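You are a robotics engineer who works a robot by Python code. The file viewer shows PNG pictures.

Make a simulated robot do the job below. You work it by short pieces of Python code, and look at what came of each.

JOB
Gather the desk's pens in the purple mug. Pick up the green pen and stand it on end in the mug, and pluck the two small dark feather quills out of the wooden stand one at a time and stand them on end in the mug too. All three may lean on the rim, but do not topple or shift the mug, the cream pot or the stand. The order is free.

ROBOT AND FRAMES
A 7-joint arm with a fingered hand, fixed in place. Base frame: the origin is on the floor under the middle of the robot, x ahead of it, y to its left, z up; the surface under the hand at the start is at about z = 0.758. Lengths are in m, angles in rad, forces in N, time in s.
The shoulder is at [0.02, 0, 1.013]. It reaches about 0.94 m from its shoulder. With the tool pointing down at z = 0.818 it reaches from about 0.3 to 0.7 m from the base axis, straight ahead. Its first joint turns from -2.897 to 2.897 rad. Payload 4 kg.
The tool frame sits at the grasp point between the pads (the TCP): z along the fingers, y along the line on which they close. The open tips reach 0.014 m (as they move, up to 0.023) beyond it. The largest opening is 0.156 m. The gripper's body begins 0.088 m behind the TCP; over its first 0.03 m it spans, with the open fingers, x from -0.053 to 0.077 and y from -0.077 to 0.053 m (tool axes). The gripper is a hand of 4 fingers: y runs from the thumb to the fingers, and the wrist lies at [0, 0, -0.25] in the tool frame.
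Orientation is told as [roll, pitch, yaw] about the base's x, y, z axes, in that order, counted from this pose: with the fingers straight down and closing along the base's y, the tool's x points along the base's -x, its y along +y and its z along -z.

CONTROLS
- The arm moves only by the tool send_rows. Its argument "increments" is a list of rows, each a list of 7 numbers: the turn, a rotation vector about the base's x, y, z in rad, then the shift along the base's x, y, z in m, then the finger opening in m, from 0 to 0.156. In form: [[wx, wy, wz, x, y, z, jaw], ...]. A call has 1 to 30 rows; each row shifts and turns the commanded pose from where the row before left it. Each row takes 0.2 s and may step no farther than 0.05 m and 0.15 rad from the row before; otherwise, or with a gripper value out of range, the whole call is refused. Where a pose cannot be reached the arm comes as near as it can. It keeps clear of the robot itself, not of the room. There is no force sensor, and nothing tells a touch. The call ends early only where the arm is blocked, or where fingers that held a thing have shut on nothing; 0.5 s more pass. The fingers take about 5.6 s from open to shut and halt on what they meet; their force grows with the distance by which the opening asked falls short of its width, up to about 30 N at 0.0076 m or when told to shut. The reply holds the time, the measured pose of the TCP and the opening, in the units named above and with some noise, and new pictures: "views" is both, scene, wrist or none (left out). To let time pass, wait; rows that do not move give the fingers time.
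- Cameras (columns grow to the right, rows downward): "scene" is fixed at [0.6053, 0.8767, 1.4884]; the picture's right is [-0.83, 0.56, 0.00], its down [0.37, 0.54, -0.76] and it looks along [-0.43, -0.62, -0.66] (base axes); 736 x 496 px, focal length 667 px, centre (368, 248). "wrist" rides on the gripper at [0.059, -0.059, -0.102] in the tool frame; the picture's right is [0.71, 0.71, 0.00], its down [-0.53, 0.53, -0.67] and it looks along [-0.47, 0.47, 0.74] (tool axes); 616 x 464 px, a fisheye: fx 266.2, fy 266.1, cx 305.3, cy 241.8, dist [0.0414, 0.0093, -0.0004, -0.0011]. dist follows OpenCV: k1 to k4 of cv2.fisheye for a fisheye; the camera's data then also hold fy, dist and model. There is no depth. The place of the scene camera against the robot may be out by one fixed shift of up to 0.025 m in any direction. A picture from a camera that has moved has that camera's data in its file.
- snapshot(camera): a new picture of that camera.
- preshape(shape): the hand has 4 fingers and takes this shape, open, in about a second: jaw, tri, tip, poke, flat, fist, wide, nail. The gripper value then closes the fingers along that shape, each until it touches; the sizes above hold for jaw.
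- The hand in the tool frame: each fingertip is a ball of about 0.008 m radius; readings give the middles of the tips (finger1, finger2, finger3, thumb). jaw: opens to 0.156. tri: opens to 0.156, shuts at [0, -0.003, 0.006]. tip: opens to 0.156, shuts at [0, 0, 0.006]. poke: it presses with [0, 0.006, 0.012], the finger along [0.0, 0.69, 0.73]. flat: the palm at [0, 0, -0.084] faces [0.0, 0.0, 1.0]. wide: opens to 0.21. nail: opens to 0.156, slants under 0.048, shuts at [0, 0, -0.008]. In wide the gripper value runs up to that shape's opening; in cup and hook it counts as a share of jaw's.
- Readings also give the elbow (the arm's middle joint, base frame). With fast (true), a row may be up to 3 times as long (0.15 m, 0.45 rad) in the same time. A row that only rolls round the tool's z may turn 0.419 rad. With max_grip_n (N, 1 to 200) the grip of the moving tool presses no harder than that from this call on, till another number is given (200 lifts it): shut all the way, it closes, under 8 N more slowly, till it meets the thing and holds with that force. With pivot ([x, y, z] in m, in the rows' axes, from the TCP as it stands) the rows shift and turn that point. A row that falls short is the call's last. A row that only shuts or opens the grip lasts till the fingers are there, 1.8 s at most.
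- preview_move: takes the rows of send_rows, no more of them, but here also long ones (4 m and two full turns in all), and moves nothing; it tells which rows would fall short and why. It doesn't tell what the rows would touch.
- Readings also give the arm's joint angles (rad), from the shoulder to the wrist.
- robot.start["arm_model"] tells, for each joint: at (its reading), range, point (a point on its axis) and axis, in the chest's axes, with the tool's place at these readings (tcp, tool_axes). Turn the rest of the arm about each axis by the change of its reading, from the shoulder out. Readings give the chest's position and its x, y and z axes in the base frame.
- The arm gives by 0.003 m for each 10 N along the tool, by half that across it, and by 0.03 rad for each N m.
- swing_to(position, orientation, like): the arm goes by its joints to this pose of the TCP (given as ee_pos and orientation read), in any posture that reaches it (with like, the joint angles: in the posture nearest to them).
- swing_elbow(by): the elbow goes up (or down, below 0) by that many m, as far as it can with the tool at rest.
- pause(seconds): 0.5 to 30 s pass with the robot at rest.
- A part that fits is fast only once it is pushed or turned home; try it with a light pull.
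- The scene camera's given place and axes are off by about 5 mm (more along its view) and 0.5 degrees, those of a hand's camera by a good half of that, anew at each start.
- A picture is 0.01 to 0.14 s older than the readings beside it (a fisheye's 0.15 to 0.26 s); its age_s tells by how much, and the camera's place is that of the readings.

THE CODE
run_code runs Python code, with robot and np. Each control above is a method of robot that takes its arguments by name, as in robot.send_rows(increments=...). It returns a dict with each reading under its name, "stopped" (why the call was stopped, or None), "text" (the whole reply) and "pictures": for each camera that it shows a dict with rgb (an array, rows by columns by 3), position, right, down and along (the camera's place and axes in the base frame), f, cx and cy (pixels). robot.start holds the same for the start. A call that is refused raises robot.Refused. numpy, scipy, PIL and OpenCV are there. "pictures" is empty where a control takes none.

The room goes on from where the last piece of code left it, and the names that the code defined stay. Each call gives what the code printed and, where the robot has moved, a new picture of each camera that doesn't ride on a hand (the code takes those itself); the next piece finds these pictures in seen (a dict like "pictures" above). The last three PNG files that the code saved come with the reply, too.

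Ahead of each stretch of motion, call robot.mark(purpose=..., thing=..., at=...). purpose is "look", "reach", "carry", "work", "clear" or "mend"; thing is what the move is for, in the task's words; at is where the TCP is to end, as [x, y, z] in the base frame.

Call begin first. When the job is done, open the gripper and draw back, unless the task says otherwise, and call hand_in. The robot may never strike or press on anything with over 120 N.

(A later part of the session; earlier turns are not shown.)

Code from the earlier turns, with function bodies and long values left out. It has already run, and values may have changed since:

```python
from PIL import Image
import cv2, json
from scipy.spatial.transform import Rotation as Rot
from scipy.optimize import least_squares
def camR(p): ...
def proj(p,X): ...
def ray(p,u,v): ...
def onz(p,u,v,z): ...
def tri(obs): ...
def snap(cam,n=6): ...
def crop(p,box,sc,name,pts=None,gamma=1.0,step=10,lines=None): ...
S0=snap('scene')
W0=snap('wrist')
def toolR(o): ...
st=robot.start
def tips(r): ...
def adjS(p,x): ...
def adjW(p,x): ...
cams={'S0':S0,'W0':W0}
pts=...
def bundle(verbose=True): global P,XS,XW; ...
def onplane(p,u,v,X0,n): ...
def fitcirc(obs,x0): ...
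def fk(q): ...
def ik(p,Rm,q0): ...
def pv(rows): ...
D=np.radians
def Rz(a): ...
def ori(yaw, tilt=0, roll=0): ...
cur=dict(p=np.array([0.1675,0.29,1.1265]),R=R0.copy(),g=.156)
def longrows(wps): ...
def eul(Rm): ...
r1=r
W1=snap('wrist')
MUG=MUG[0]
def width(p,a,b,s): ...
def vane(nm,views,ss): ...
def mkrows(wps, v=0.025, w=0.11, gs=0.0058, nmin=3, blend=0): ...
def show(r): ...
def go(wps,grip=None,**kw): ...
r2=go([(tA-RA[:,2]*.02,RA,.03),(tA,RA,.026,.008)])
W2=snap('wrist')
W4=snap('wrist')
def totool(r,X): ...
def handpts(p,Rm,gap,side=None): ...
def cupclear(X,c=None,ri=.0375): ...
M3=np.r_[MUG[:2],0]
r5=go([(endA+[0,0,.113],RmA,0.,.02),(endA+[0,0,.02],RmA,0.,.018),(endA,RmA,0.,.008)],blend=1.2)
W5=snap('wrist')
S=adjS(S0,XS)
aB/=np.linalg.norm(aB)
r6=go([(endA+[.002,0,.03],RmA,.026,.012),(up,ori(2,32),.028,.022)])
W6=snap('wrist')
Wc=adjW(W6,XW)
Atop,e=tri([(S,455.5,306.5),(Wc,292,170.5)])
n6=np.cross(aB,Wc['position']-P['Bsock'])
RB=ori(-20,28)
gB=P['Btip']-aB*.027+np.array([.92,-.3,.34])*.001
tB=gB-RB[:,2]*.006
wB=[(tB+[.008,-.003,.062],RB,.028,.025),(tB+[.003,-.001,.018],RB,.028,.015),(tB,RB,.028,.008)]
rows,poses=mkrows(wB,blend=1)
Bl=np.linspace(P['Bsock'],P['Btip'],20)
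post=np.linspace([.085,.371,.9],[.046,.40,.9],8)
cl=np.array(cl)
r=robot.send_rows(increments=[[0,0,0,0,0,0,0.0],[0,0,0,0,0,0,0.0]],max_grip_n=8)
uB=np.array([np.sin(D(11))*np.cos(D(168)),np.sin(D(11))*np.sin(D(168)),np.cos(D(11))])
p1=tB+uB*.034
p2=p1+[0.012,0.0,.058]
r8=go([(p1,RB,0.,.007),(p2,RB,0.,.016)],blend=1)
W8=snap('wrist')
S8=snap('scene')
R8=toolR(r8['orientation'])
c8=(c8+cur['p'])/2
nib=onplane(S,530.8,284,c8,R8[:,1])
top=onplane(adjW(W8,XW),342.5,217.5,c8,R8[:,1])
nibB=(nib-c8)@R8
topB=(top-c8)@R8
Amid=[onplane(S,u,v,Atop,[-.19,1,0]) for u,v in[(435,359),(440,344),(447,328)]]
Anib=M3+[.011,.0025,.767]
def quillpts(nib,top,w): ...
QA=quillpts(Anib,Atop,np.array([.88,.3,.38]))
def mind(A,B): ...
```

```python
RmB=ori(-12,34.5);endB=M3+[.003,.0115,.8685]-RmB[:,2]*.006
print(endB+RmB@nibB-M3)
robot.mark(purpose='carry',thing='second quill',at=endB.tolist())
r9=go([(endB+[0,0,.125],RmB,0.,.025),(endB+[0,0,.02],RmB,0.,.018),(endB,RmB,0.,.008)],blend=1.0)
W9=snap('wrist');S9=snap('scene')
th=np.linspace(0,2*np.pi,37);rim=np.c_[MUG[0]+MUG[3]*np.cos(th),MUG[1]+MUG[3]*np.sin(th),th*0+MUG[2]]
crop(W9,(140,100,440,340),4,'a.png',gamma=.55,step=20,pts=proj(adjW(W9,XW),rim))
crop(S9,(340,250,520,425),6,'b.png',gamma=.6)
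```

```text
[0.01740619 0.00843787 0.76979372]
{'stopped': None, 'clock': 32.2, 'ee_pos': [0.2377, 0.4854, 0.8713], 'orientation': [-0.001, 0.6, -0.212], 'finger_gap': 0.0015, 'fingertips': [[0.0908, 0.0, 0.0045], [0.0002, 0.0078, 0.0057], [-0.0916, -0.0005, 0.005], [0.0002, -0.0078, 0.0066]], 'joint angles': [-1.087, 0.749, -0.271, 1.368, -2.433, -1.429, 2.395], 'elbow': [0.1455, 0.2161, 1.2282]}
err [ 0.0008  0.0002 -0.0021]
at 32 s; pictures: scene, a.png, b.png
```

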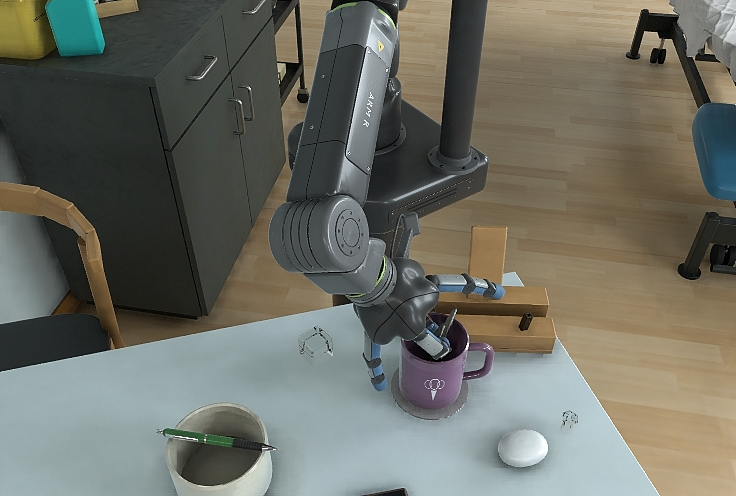

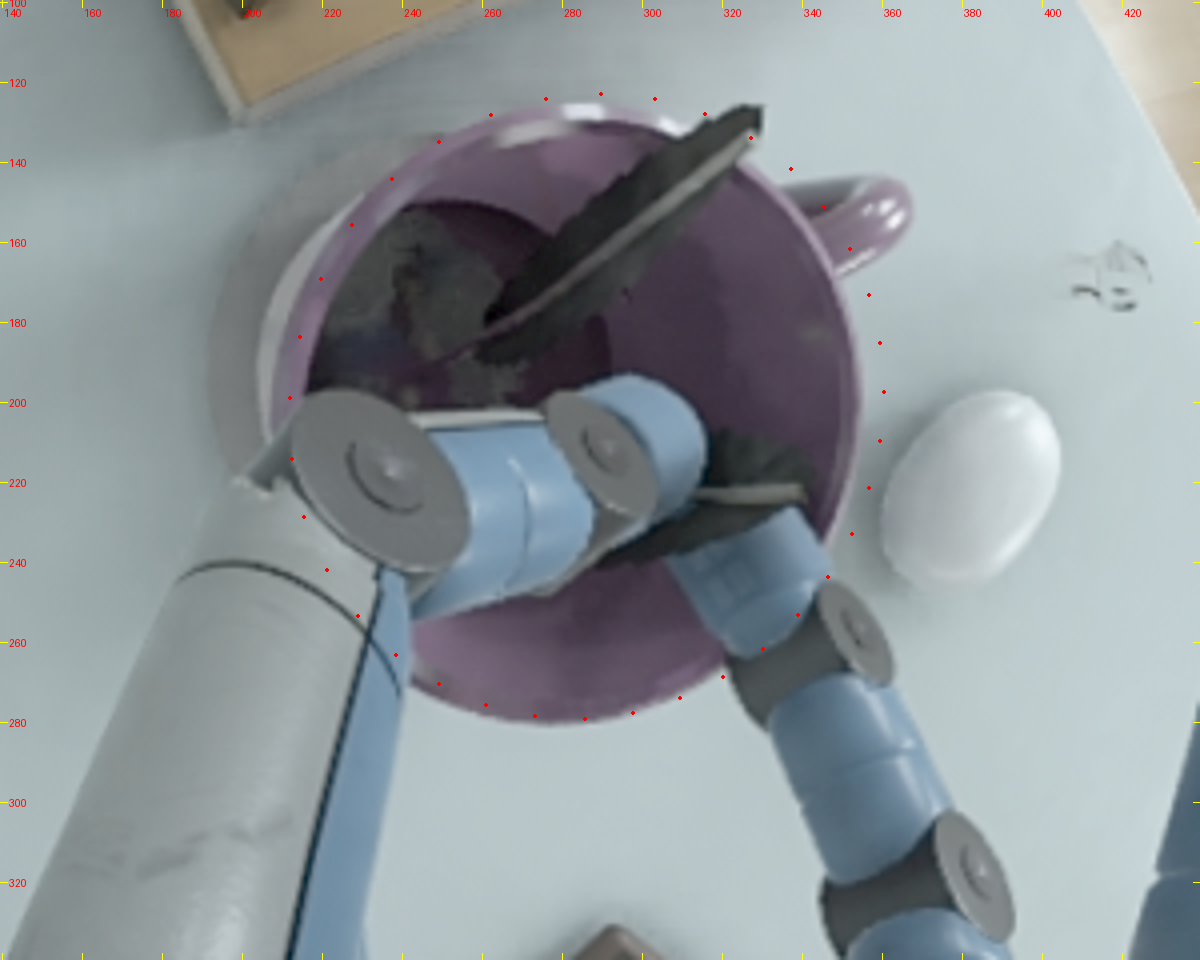

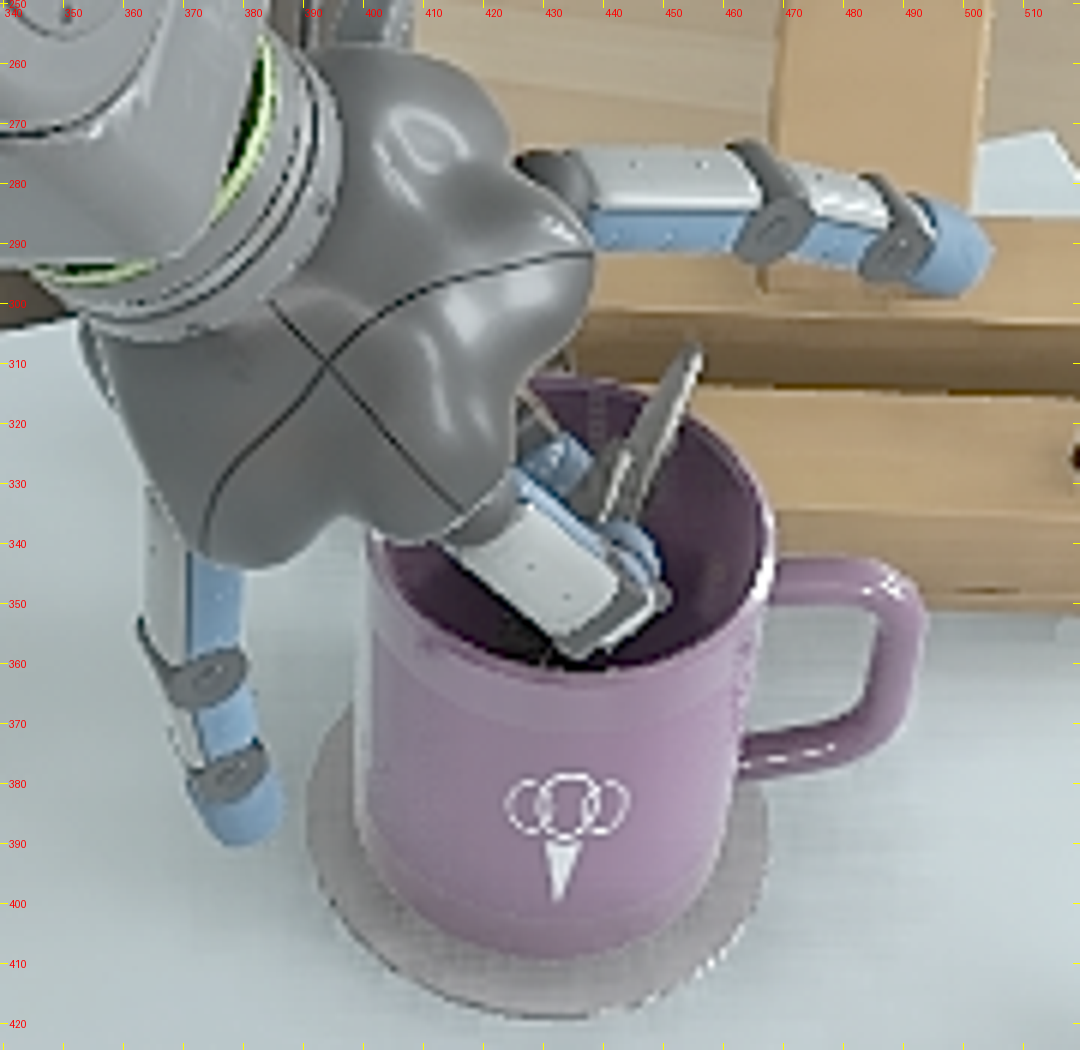

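```python
up=endB+[.02,-.004,.085]
robot.mark(purpose='clear',thing='second quill',at=up.tolist())
r=robot.send_rows(increments=[[0,0,0,0,0,0,.013]]);cur['g']=.013;show(r)
r10=go([(endB+[.003,-.001,.03],RmB,.022,.011),(up,ori(-16,34.5),.03,.022)])
W10=snap('wrist');S10=snap('scene')
crop(W10,(140,60,440,300),4,'a.png',gamma=.55,step=20,pts=proj(adjW(W10,XW),rim))
crop(S10,(360,250,540,425),6,'b.png',gamma=.6)
```

```text
{'stopped': None, 'clock': 33.9, 'ee_pos': [0.2378, 0.4854, 0.8714], 'orientation': [-0.001, 0.6, -0.21], 'finger_gap': 0.013, 'fingertips': [[0.1135, 0.0001, -0.0092], [0.0, 0.0136, 0.0059], [-0.1143, 0.0004, -0.0093], [0.0004, -0.0161, 0.0063]], 'joint angles': [-1.087, 0.749, -0.271, 1.368, -2.433, -1.429, 2.395], 'elbow': [0.1455, 0.2161, 1.2282]}
{'stopped': None, 'clock': 35.9, 'ee_pos': [0.2567, 0.4834, 0.9577], 'orientation': [0.001, 0.598, -0.274], 'finger_gap': 0.0288, 'fingertips': [[0.1134, 0.0002, -0.0113], [0.0005, 0.0223, 0.0062], [-0.1151, -0.0005, -0.0112], [-0.0003, -0.023, 0.0078]], 'joint angles': [-1.052, 0.653, -0.279, 1.279, -2.456, -1.564, 2.525], 'elbow': [0.1411, 0.192, 1.2501]}
err [-0.0002  0.0022 -0.0007]
at 36 s; pictures: scene, a.png, b.png
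```

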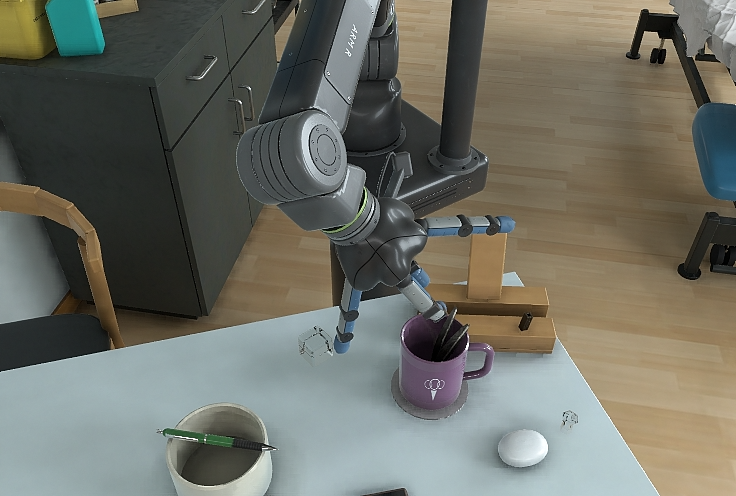

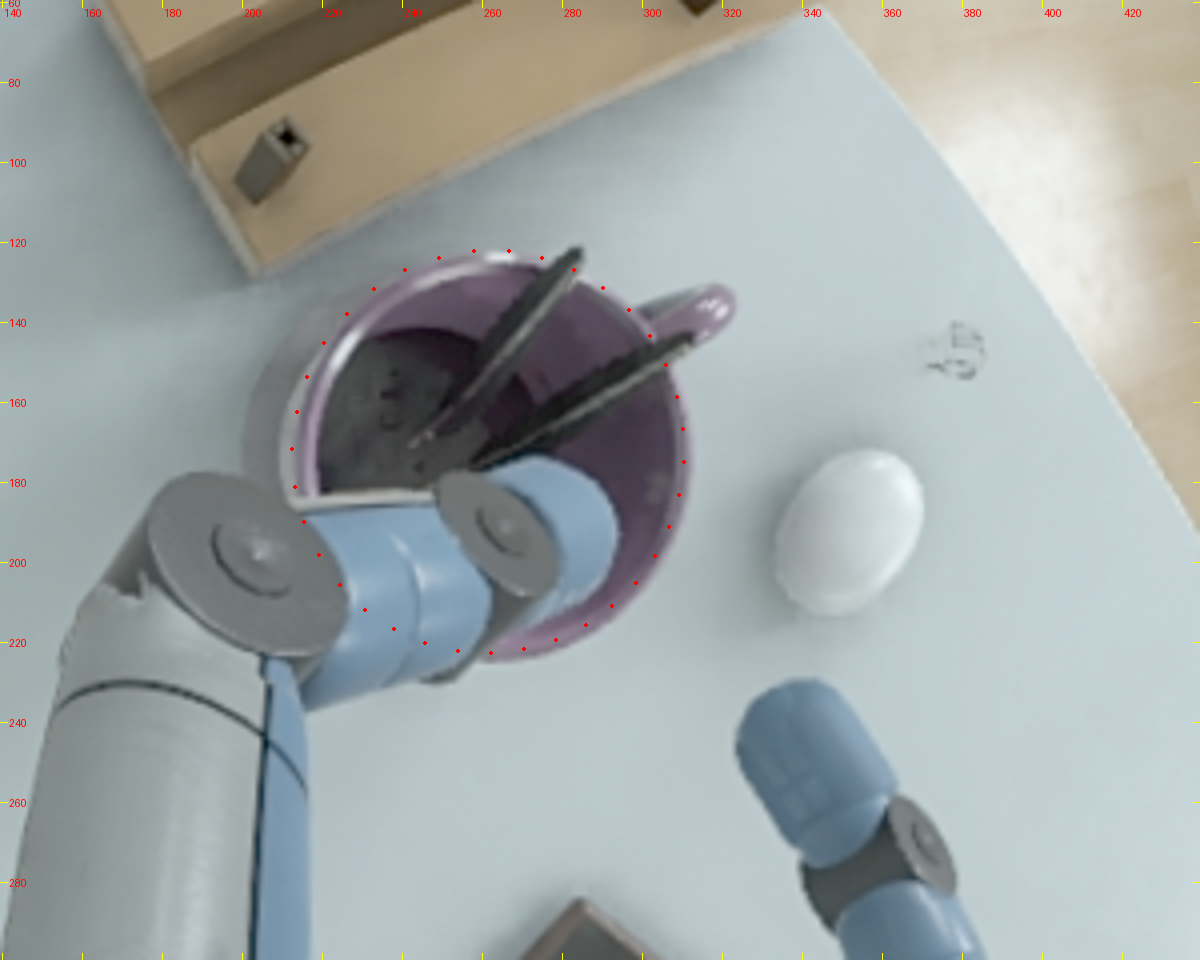

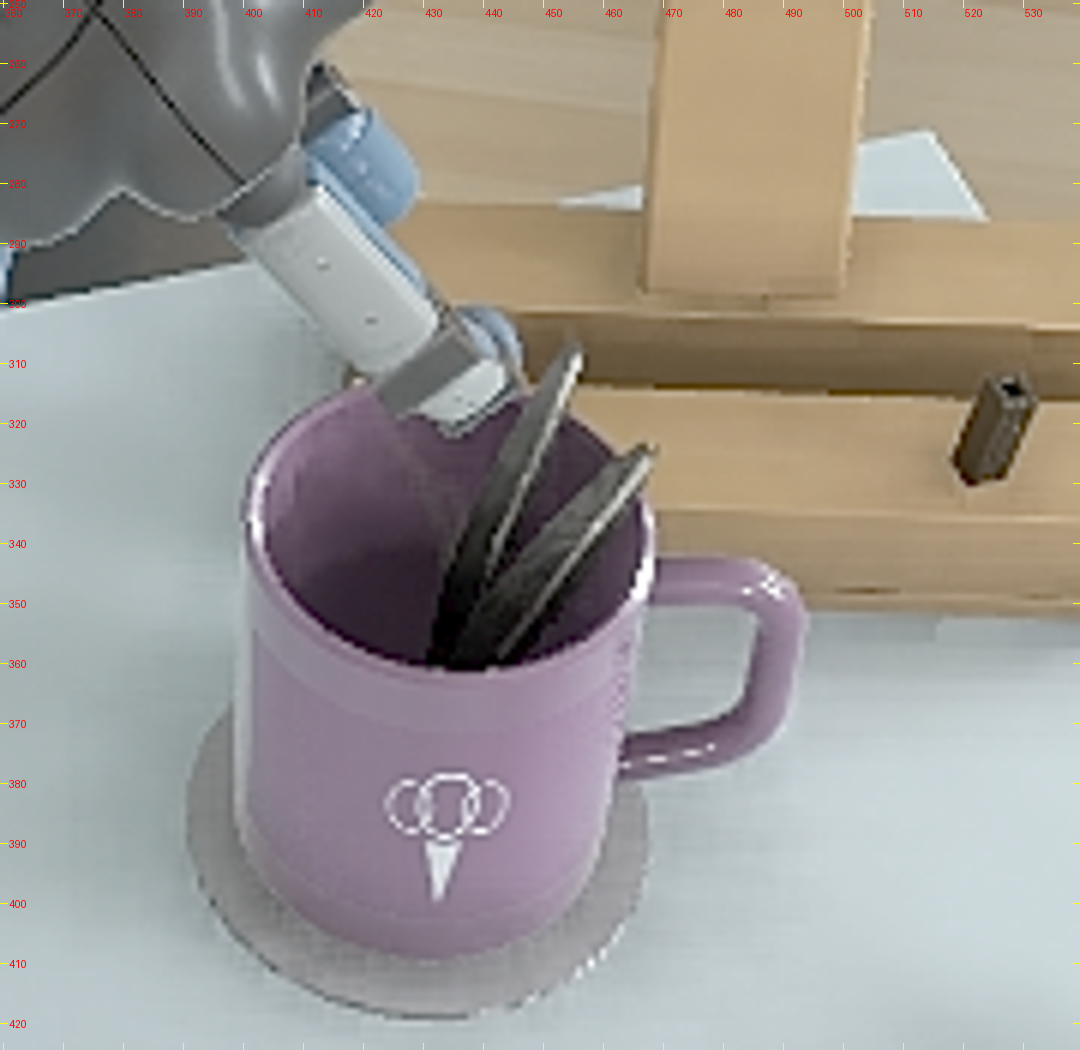

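```python
Wc=adjW(W10,XW)
Btop,e=tri([(S,468.5,323.8),(Wc,313,143.5)]);print('Btop',Btop-M3,e,'Anib',onz(Wc,241.7,171,.766)-M3)
dp=P['ptip']-P['pbut'];dp[2]=0;dp/=np.linalg.norm(dp);yawp=np.degrees(np.arctan2(-dp[1],-dp[0]))
gP=P['pbut']+dp*.039;gP[2]=.839
RP=ori(yawp,37,9);tP=gP-RP[:,2]*.006
POT=np.array([.5132,.4441,.8335,.055])
print(yawp,gP,[float(round(cupclear(X,POT,.05)-.01,4)) for X in handpts(tP,RP,.03,.114)],handpts(tP,RP,.03,.114)[3][0])
wP=[(tP+[0,0,.105],RP,.03,.035),(tP+[0,0,.04],RP,.03,.02)]
pv(mkrows(wP+[(tP,RP,.03,.01)],blend=1)[0])
robot.mark(purpose='reach',thing='green pen',at=tP.tolist())
r11=go(wP,blend=1)
if r11:
    W11=snap('wrist');S11=snap('scene')
    crop(W11,(140,60,440,300),4,'a.png',gamma=.8,step=20,pts=proj(adjW(W11,XW),[P[k] for k in('ptip','pbut','pring','pgb')]+[gP]))
    crop(S11,(60,320,300,496),5,'b.png',gamma=.8,pts=proj(S,tips(r11)))
```

```text
Btop [-0.03471523  0.02194218  0.88071852] [[0.2, -0.1], [-0.2, 0.2]] Anib [-2.08046369e-04 -2.22363582e-03  7.66000000e-01]
-43.58722982331746 [0.53500989 0.42224428 0.839     ] [0.0051, -0.0024, 0.0765, 0.0672] [0.61421401 0.35878099 0.7844502 ]
every row is in reach
{'stopped': None, 'clock': 38.9, 'ee_pos': [0.5368, 0.4188, 0.8814], 'orientation': [0.196, 0.636, -0.638], 'finger_gap': 0.0288, 'fingertips': [[0.1134, 0.0002, -0.0113], [0.0005, 0.0223, 0.0062], [-0.1151, -0.0005, -0.0112], [-0.0003, -0.023, 0.0078]], 'joint angles': [-0.576, 1.138, -0.361, 0.674, -2.173, -1.567, 2.555], 'elbow': [0.286, 0.1578, 1.1167]}
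err [-0.0003 -0.0004 -0.0023]
at 39 s; pictures: scene, a.png, b.png
```

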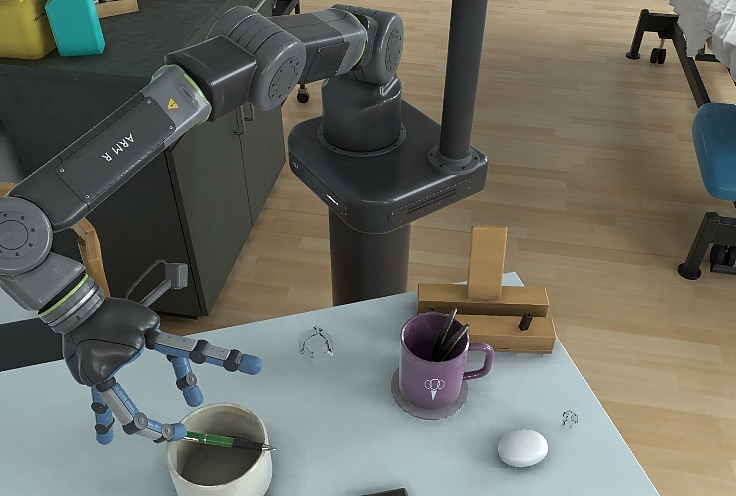

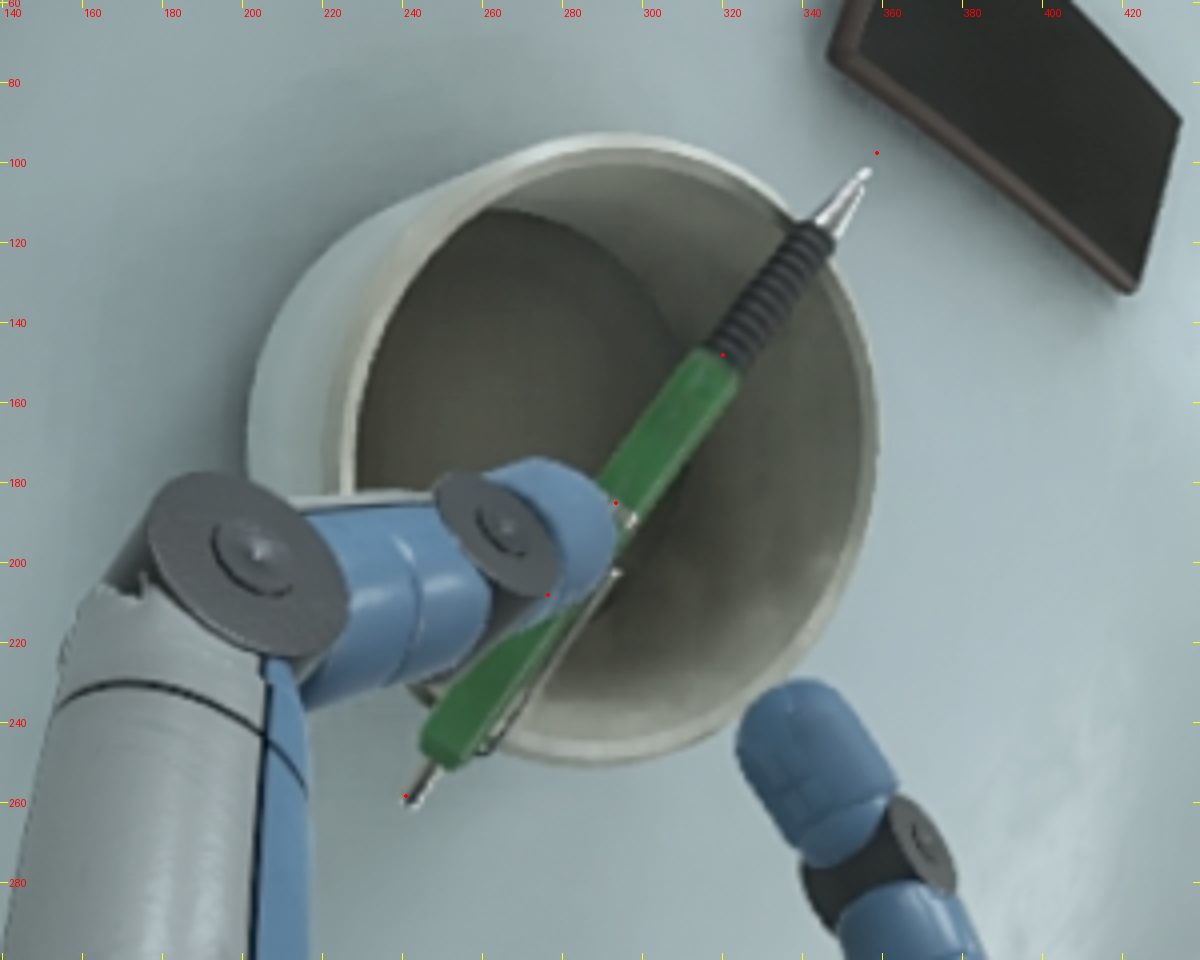

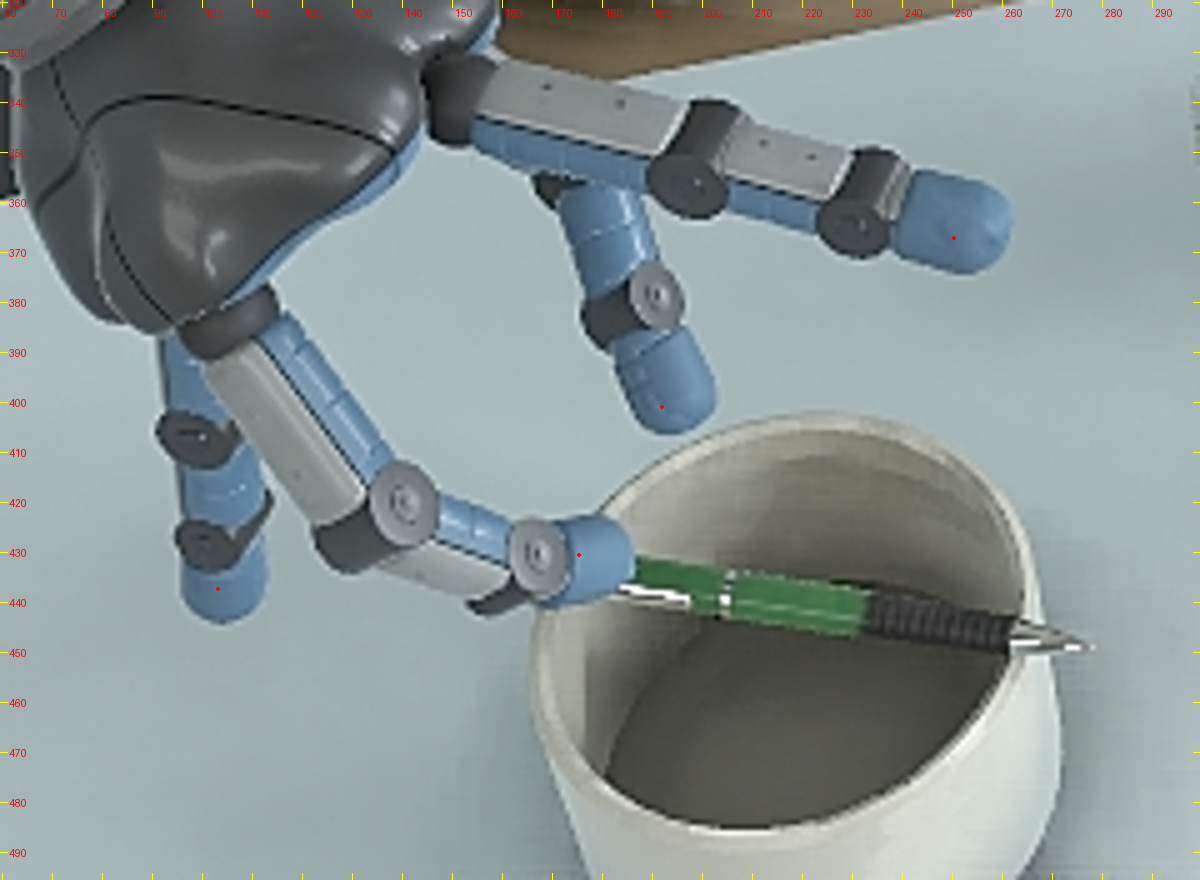

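```python
def toolpose(w):
    C=np.array([[.7071,.7071,0],[-.5260,.5260,-.6683],[-.4726,.4726,.7439]])
    U,_,Vt=np.linalg.svd(camR(w).T@C);Rm=U@Vt
    return w['position']-Rm@np.array([.059,-.059,-.102]),Rm
for w,r in((W0,st),(W1,r1),(W2,r2),(W5,r5),(W9,r9),(W11,r11)):
    p,Rm=toolpose(w);print((p-r['ee_pos']).round(4),Rot.from_matrix(Rm@toolR(r['orientation']).T).as_rotvec().round(4))
cams.update(W11=W11,W10=W10,W6=W6)
pts['ptip']['W11']=(356.7,101.3);pts['pbut']['W11']=(241.7,260.5);pts['pgb']['W11']=(320,149.3);pts['pring']['W11']=(293.5,186.7);pts['phone']['W11']=(353,-100)
del pts['phone']['W11']
pts['Asock'].update(W10=(211,93.3),W6=(233.8,116.8));pts['Btip']['W6']=(436.7,74.8);pts['Bsock']['W6']=(354.3,104.3)
ftS={'W0':(st['fingertips'],{0:(450,54.5),1:(439.7,101),2:(332.8,91),3:(354,46)}),
'W1':(r1['fingertips'],{0:(506.2,149.3),1:(440.3,251.3),2:(330.5,235)}),
'W2':(r2['fingertips'],{0:(530.3,229.8),2:(378,301)}),
'W6':(r6['fingertips'],{2:(371.5,341.8)}),
'W11':(r11['fingertips'],{0:(252.3,364.3),1:(177.3,431.5),2:(104,435.7),3:(193.3,397)})}
ftW=[([0,.0863,.006],(396.5,292.3)),([-.086,0,.006],(221,292.3)),([0,.0211,.006],(338.3,244)),([0,-.0216,.006],(276.5,194)),([0,.0223,.006],(339.7,245)),([0,-.023,.0075],(275.5,191.7))]
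def bundle2():
    names=list(pts);ws=[c for c in cams if c[0]=='W'];nw=len(ws)
    TP={c:toolpose(cams[c]) for c in ws}
    wt=dict(W0);p,Rm=TP['W0'];wt['position']=np.array([.059,-.059,-.102])
    for k in('right','down','along'): wt[k]=W0[k]@Rm
    def unpack(x):
        po={c:(TP[c][0]+x[12+6*i:15+6*i],Rot.from_rotvec(x[15+6*i:18+6*i]).as_matrix()@TP[c][1]) for i,c in enumerate(ws)}
        return adjS(S0,x[:6]),adjW(wt,x[6:12]),po,dict(zip(names,x[12+6*nw:].reshape(-1,3)))
    def res(x):
        s,w,po,Xs=unpack(x);r=[x[:3]/.015,x[3:6]/.007,x[6:9]/.002,x[9:12]/.004,(x[12:12+6*nw].reshape(-1,6)/([.0012]*3+[.002]*3)).ravel()]
        for n,X in Xs.items():
            for c,uv in pts[n].items(): r.append(((proj(s,X) if c[0]=='S' else proj(w,(X-po[c][0])@po[c][1]))[0]-uv)/.6)
            if n=='corner': r.append([(X[2]-.758)/.003])
        for c,(ft,ob) in ftS.items():
            for i,uv in ob.items(): r.append((proj(s,po[c][0]+po[c][1]@ft[i])[0]-uv)/.8)
        for X,uv in ftW: r.append((proj(w,X)[0]-uv)/1.2)
        return np.concatenate(r)
    o=least_squares(res,np.r_[XS,XW,np.zeros(6*nw),np.ravel([P[n] for n in names])],loss='soft_l1',f_scale=1.5,x_scale=.001)
    print('rms',np.sqrt(np.mean(o.fun**2)),o.x[:12].round(4),o.fun[-20:].round(1));return o.x,unpack(o.x)
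x,(S,WT,PO,P)=bundle2();XS,XW=x[:6],x[6:12]
print('pose now',PO['W11'][0],PO['W11'][0]-cur['p'],Rot.from_matrix(PO['W11'][1]@cur['R'].T).as_rotvec())
for k in('ptip','pgb','pring','pbut','mug'): print(k,P[k].round(4))
def wcam(p,Rm):
    w=dict(WT);w['position']=p+Rm@WT['position']
    for k in('right','down','along'): w[k]=Rm@WT[k]
    return w
Wd=wcam(*PO['W11'])
POT,e=fitcirc([(S,225,401.8),(S,165.3,453),(S,266.8,438),(S,185,416),(S,255,413),(Wd,293,92.5),(Wd,359.5,168),(Wd,288,251),(Wd,330,106),(Wd,345,215),(Wd,353,135)],[.51,.44,.83,.055]);print(POT,e)
print('inner',[round(np.linalg.norm(onz(Wd,u,v,POT[2])[:2]-POT[:2]),4) for u,v in[(228.3,170),(240,133),(258,113)]],[round(np.linalg.norm(onz(S,u,v,POT[2])[:2]-POT[:2]),4) for u,v in[(208,485.3),(240,476)]])
crop(W11,(230,90,380,270),7,'a.png',gamma=.7)
```

```text
[-0.001   0.0012  0.0002] [-0.0018  0.0003  0.0005]
[-0.0003  0.0021 -0.0013] [ 0.0011 -0.0002 -0.0011]
[ 0.0003  0.0025 -0.0005] [ 0.0016  0.0007 -0.0021]
[-0.0004  0.0005  0.0016] [-0.0004  0.0001  0.0026]
[ 0.0011 -0.0005  0.0001] [ 0.0002 -0.0002  0.0016]
[0.0006 0.002  0.0015] [-0.001  -0.001  -0.0007]
rms 0.6262139656545108 [ 0.0076  0.0077 -0.0042  0.0028  0.0023 -0.0017 -0.002   0.0004  0.0003
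  0.0005  0.0032 -0.001 ] [-0.4  0.6 -0.4 -3.9  0.5 -0.2  0.2  2.3  0.4 -0.4  0.1 -0.2 -1.1 -1.1
  1.5  1.6 -1.1 -0.9  0.8  0.7]
pose now [0.53558296 0.42077721 0.88364965] [-1.52557762e-03  1.56543995e-03 -8.31679719e-05] [-0.00104542 -0.00136209  0.00519908]
ptip [0.4628 0.4938 0.8367]
pgb [0.4991 0.459  0.838 ]
pring [0.5225 0.4374 0.8383]
pbut [0.5643 0.3973 0.8389]
mug [0.2311 0.4769 0.8576]
[0.5148 0.4456 0.8317 0.0553] [ 0.0007 -0.0007  0.0012 -0.0002  0.0006 -0.0011  0.0005  0.0005 -0.0013
 -0.0001 -0.0001]
inner [np.float64(0.049), np.float64(0.0488), np.float64(0.0487)] [np.float64(0.0502), np.float64(0.0512)]
at 39 s; pictures: a.png
```

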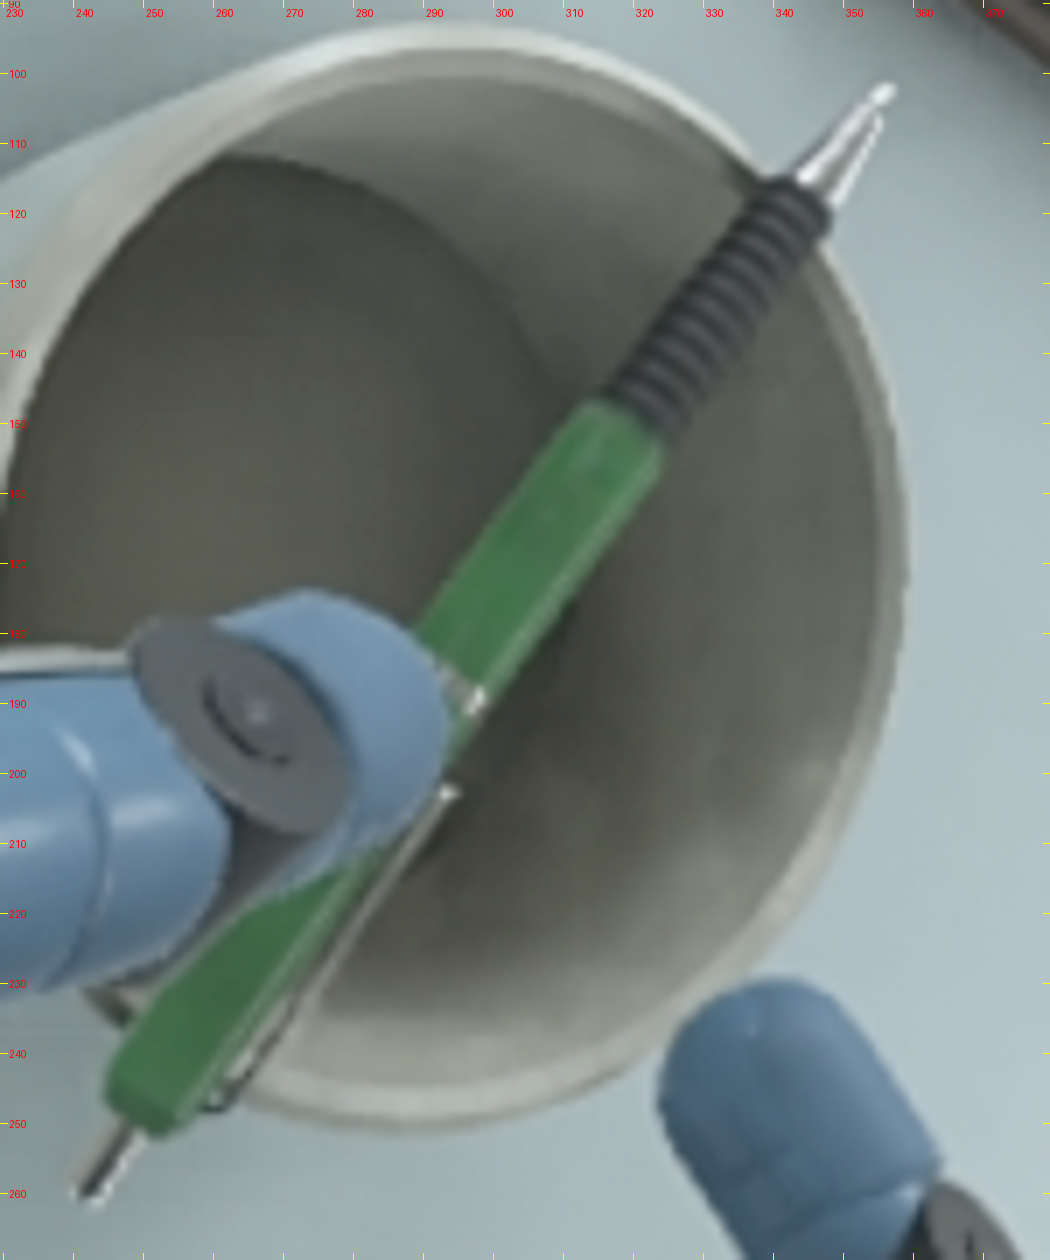

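```python
W11b=snap('wrist',16)
def strip(p,img,a,b,sc=10,hw=.012):
    ax=(b-a)/np.linalg.norm(b-a);v=(a+b)/2-p['position'];n=np.cross(ax,v);n/=np.linalg.norm(n)
    if n@[.69,.72,0]<0:n=-n
    s=np.arange(-.004,.145,.001/sc);t=np.arange(-hw,hw,.001/sc)
    X=a+s[None,:,None]*ax+t[:,None,None]*n;uv=proj(p,X.reshape(-1,3)).reshape(len(t),len(s),2).astype(np.float32)
    o=cv2.remap(img,uv[...,0],uv[...,1],cv2.INTER_CUBIC)
    vv=-(v-ax*(v@ax));print('elev',np.degrees(np.arctan2(vv[2],vv@[.69,.724,0])))
    for s0,s1 in((.062,.085),(.095,.118)):
        m=o[:,(s>s0)&(s<s1)].astype(float).mean(1);print([(round(t[i]*1000,1),*map(int,m[i][:2])) for i in range(40,200,7)])
    return (255*(o/255.)**.65).astype(np.uint8)
np.set_printoptions(legacy='1.25')
o=[strip(Wd,W11b['rgb'],P['pbut'],P['ptip']),strip(S,S0['rgb'],P['pbut'],P['ptip']),strip(wcam(*PO['W0']),W0['rgb'],P['pbut'],P['ptip'])]
Image.fromarray(np.concatenate(o)).save('a.png')
```

```text
elev 118.11384500571567
[(-8.0, 40, 43), (-7.3, 39, 42), (-6.6, 38, 41), (-5.9, 35, 42), (-5.2, 41, 56), (-4.5, 46, 73), (-3.8, 39, 74), (-3.1, 35, 74), (-2.4, 37, 76), (-1.7, 40, 78), (-1.0, 40, 77), (-0.3, 39, 76), (0.4, 38, 76), (1.1, 39, 78), (1.8, 40, 79), (2.5, 43, 82), (3.2, 57, 94), (3.9, 63, 96), (4.6, 56, 82), (5.3, 39, 54), (6.0, 31, 38), (6.7, 35, 38), (7.4, 38, 40)]
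[(-8.0, 58, 62), (-7.3, 57, 61), (-6.6, 56, 60), (-5.9, 56, 60), (-5.2, 57, 61), (-4.5, 51, 54), (-3.8, 32, 36), (-3.1, 23, 26), (-2.4, 27, 31), (-1.7, 34, 37), (-1.0, 37, 41), (-0.3, 37, 41), (0.4, 37, 41), (1.1, 38, 41), (1.8, 38, 41), (2.5, 40, 43), (3.2, 43, 46), (3.9, 45, 48), (4.6, 52, 56), (5.3, 59, 63), (6.0, 62, 67), (6.7, 64, 69), (7.4, 65, 70)]
elev 59.255524132190914
[(-8.0, 63, 63), (-7.3, 62, 62), (-6.6, 46, 51), (-5.9, 45, 57), (-5.2, 75, 98), (-4.5, 80, 113), (-3.8, 59, 100), (-3.1, 52, 97), (-2.4, 52, 99), (-1.7, 51, 98), (-1.0, 50, 96), (-0.3, 48, 93), (0.4, 60, 104), (1.1, 79, 123), (1.8, 65, 109), (2.5, 45, 90), (3.2, 46, 89), (3.9, 59, 95), (4.6, 63, 88), (5.3, 47, 61), (6.0, 43, 49), (6.7, 51, 52), (7.4, 53, 53)]
[(-8.0, 64, 65), (-7.3, 62, 63), (-6.6, 58, 59), (-5.9, 57, 58), (-5.2, 59, 60), (-4.5, 51, 53), (-3.8, 41, 42), (-3.1, 40, 42), (-2.4, 41, 42), (-1.7, 39, 40), (-1.0, 38, 39), (-0.3, 40, 41), (0.4, 44, 45), (1.1, 43, 44), (1.8, 38, 39), (2.5, 30, 30), (3.2, 25, 26), (3.9, 37, 37), (4.6, 54, 55), (5.3, 57, 57), (6.0, 54, 54), (6.7, 54, 55), (7.4, 54, 55)]
elev 137.8085852663407
[(-8.0, 28, 32), (-7.3, 28, 34), (-6.6, 28, 37), (-5.9, 28, 40), (-5.2, 30, 46), (-4.5, 33, 53), (-3.8, 36, 59), (-3.1, 40, 66), (-2.4, 44, 75), (-1.7, 46, 80), (-1.0, 48, 84), (-0.3, 50, 88), (0.4, 50, 90), (1.1, 50, 89), (1.8, 53, 91), (2.5, 56, 93), (3.2, 60, 95), (3.9, 65, 96), (4.6, 68, 95), (5.3, 70, 94), (6.0, 72, 92), (6.7, 74, 89), (7.4, 74, 87)]
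[(-8.0, 42, 43), (-7.3, 42, 44), (-6.6, 41, 43), (-5.9, 40, 41), (-5.2, 37, 39), (-4.5, 35, 36), (-3.8, 32, 33), (-3.1, 29, 31), (-2.4, 28, 29), (-1.7, 26, 28), (-1.0, 25, 27), (-0.3, 25, 27), (0.4, 25, 28), (1.1, 25, 28), (1.8, 27, 30), (2.5, 31, 34), (3.2, 37, 40), (3.9, 43, 45), (4.6, 49, 52), (5.3, 53, 56), (6.0, 55, 58), (6.7, 58, 61), (7.4, 59, 63)]
at 39 s; pictures: a.png
```

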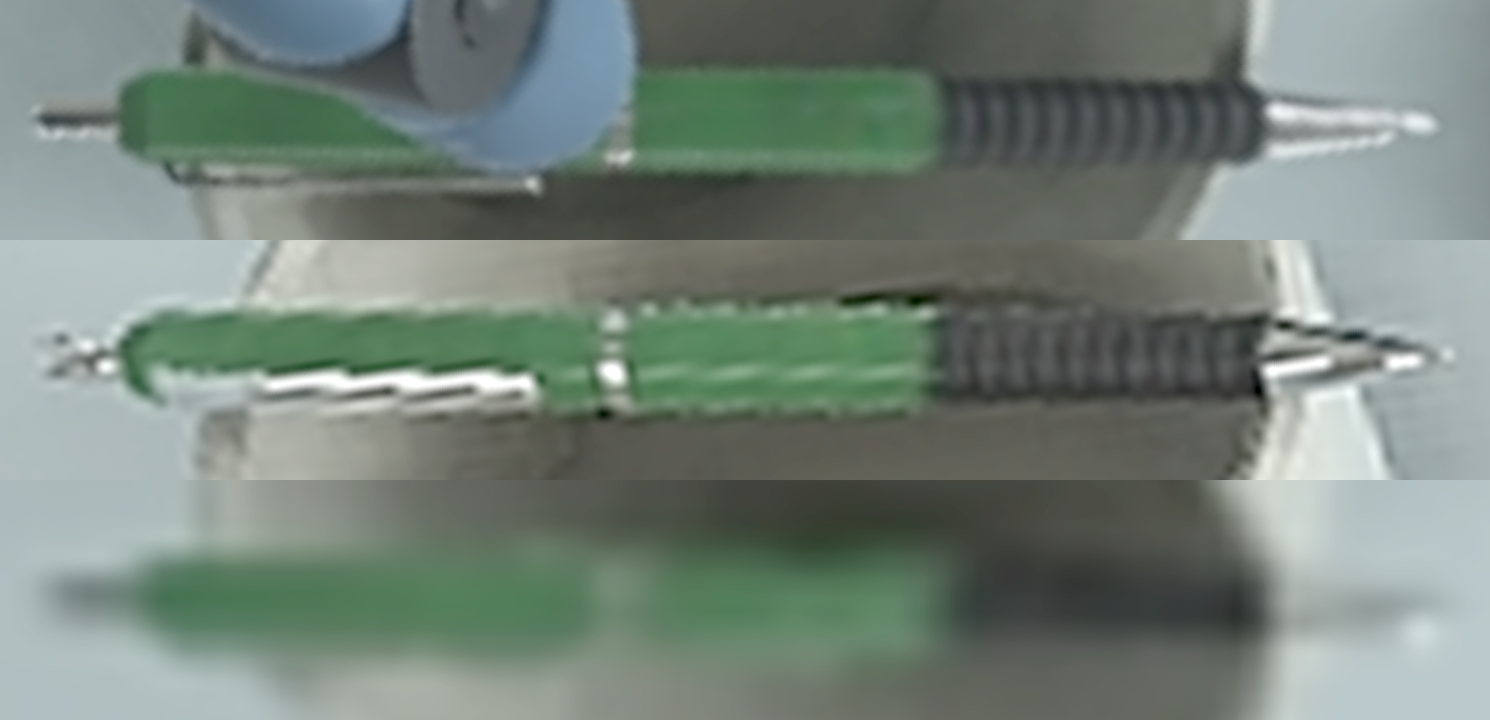

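```python
dp=P['ptip']-P['pbut'];Lp=np.linalg.norm(dp);dp/=Lp
gP=P['pring']-dp*(np.linalg.norm(P['pring']-P['pbut'])-.043)
tP=gP-RP[:,2]*.0063
print(gP,tP-cur['p'],[round(cupclear(X,POT,.0495)-.009,4) for X in handpts(tP,RP,.024,.114)])
tPc=tP-np.array([-.0008,.0008,0])
robot.mark(purpose='reach',thing='green pen',at=tPc.tolist())
r12=go([(tPc+[0,0,.015],RP,.023,.012),(tPc,RP,.023,.007)])
W12=snap('wrist');S12=snap('scene')
p12,R12=toolpose(W12);We=wcam(p12,R12)
crop(W12,(200,90,420,320),5,'a.png',gamma=.8,step=20,pts=proj(WT,[r12['fingertips'][1],r12['fingertips'][3],[0,0,.0063]]))
crop(S12,(130,380,300,496),7,'b.png',gamma=.8,pts=proj(S,list(tips(r12))+[gP]))
```

```text
[0.53331924 0.42714595 0.83855813] [-0.00158572  0.00475005 -0.04020523] [0.0103, 0.0028, 0.0791, 0.0634]
{'stopped': None, 'clock': 40.4, 'ee_pos': [0.535, 0.4239, 0.8435], 'orientation': [0.196, 0.636, -0.638], 'finger_gap': 0.0225, 'fingertips': [[0.1114, -0.0001, -0.0091], [0.0004, 0.0191, 0.0061], [-0.1101, 0.0005, -0.0067], [0.0004, -0.0194, 0.0065]], 'joint angles': [-0.569, 1.18, -0.312, 0.693, -2.203, -1.503, 2.525], 'elbow': [0.2904, 0.1564, 1.1032]}
err [-0.0013  0.0007 -0.    ]
at 40 s; pictures: scene, a.png, b.png
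```

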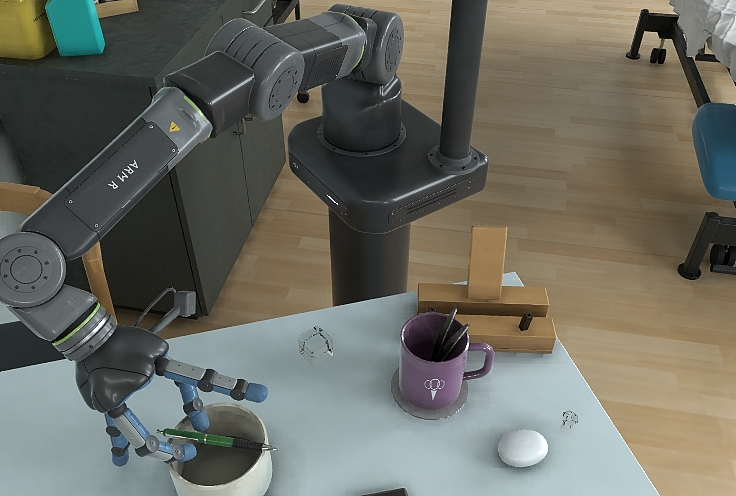

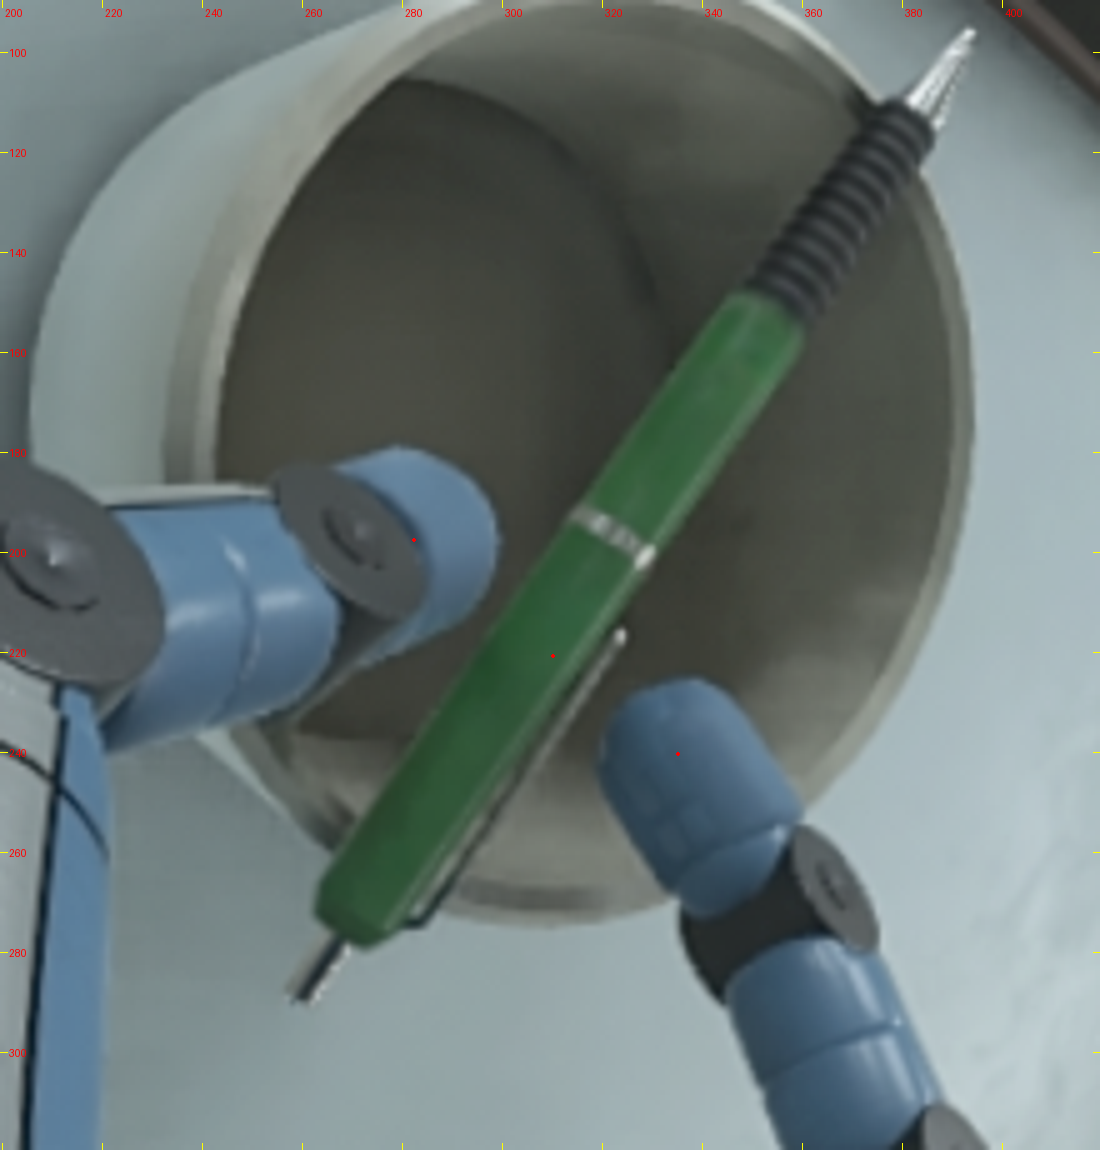

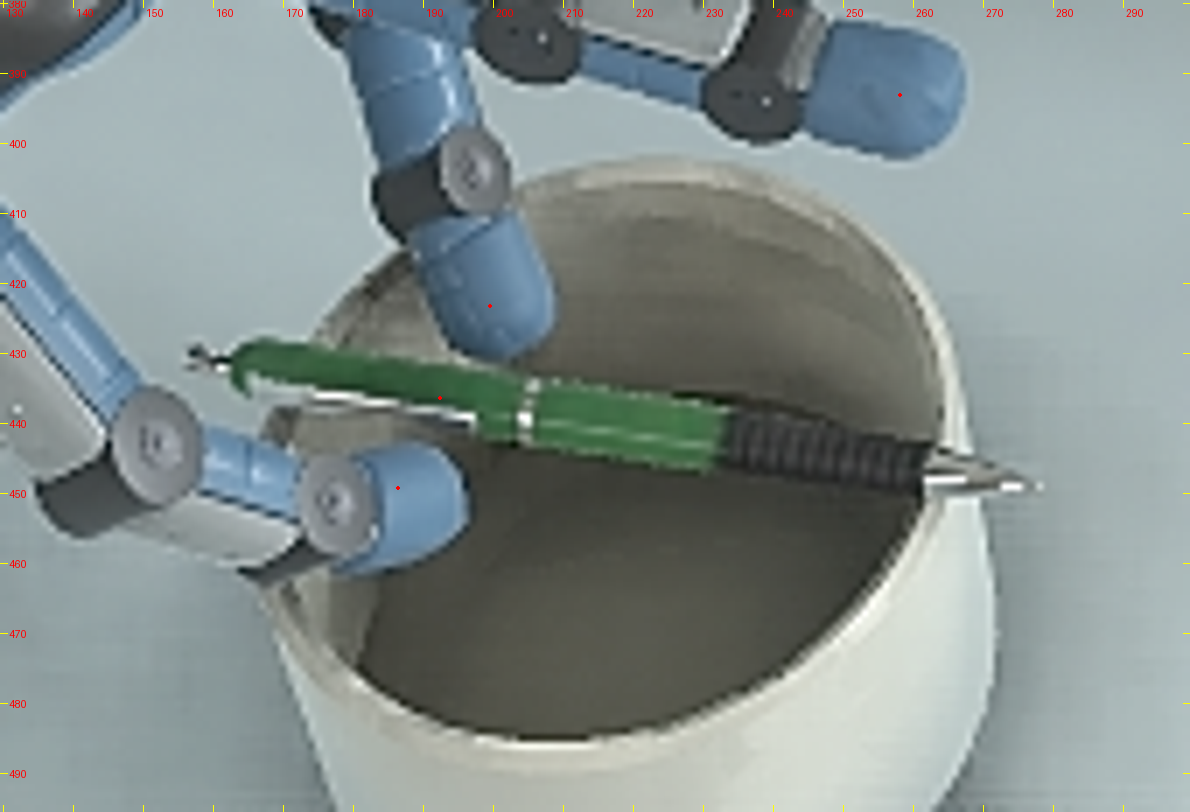

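```python
r13=robot.send_rows(increments=[[0,0,0,0,0,0,0.0],[0,0,0,0,0,0,0.0]],max_grip_n=14);cur['g']=0.;show(r13)
W13=snap('wrist');S13=snap('scene')
crop(W13,(200,80,420,320),4,'a.png',gamma=.8,step=20)
crop(S13,(130,380,300,496),6,'b.png',gamma=.8)
```

```text
{'stopped': None, 'clock': 42.3, 'ee_pos': [0.5349, 0.4241, 0.8433], 'orientation': [0.196, 0.636, -0.638], 'finger_gap': 0.0087, 'fingertips': [[0.0953, 0.0002, 0.0016], [-0.0002, 0.0087, 0.0049], [-0.0992, 0.0, 0.001], [0.0002, -0.0103, 0.0052]], 'joint angles': [-0.569, 1.18, -0.312, 0.693, -2.203, -1.503, 2.525], 'elbow': [0.2904, 0.1564, 1.1032]}
at 42 s; pictures: scene, a.png, b.png
```

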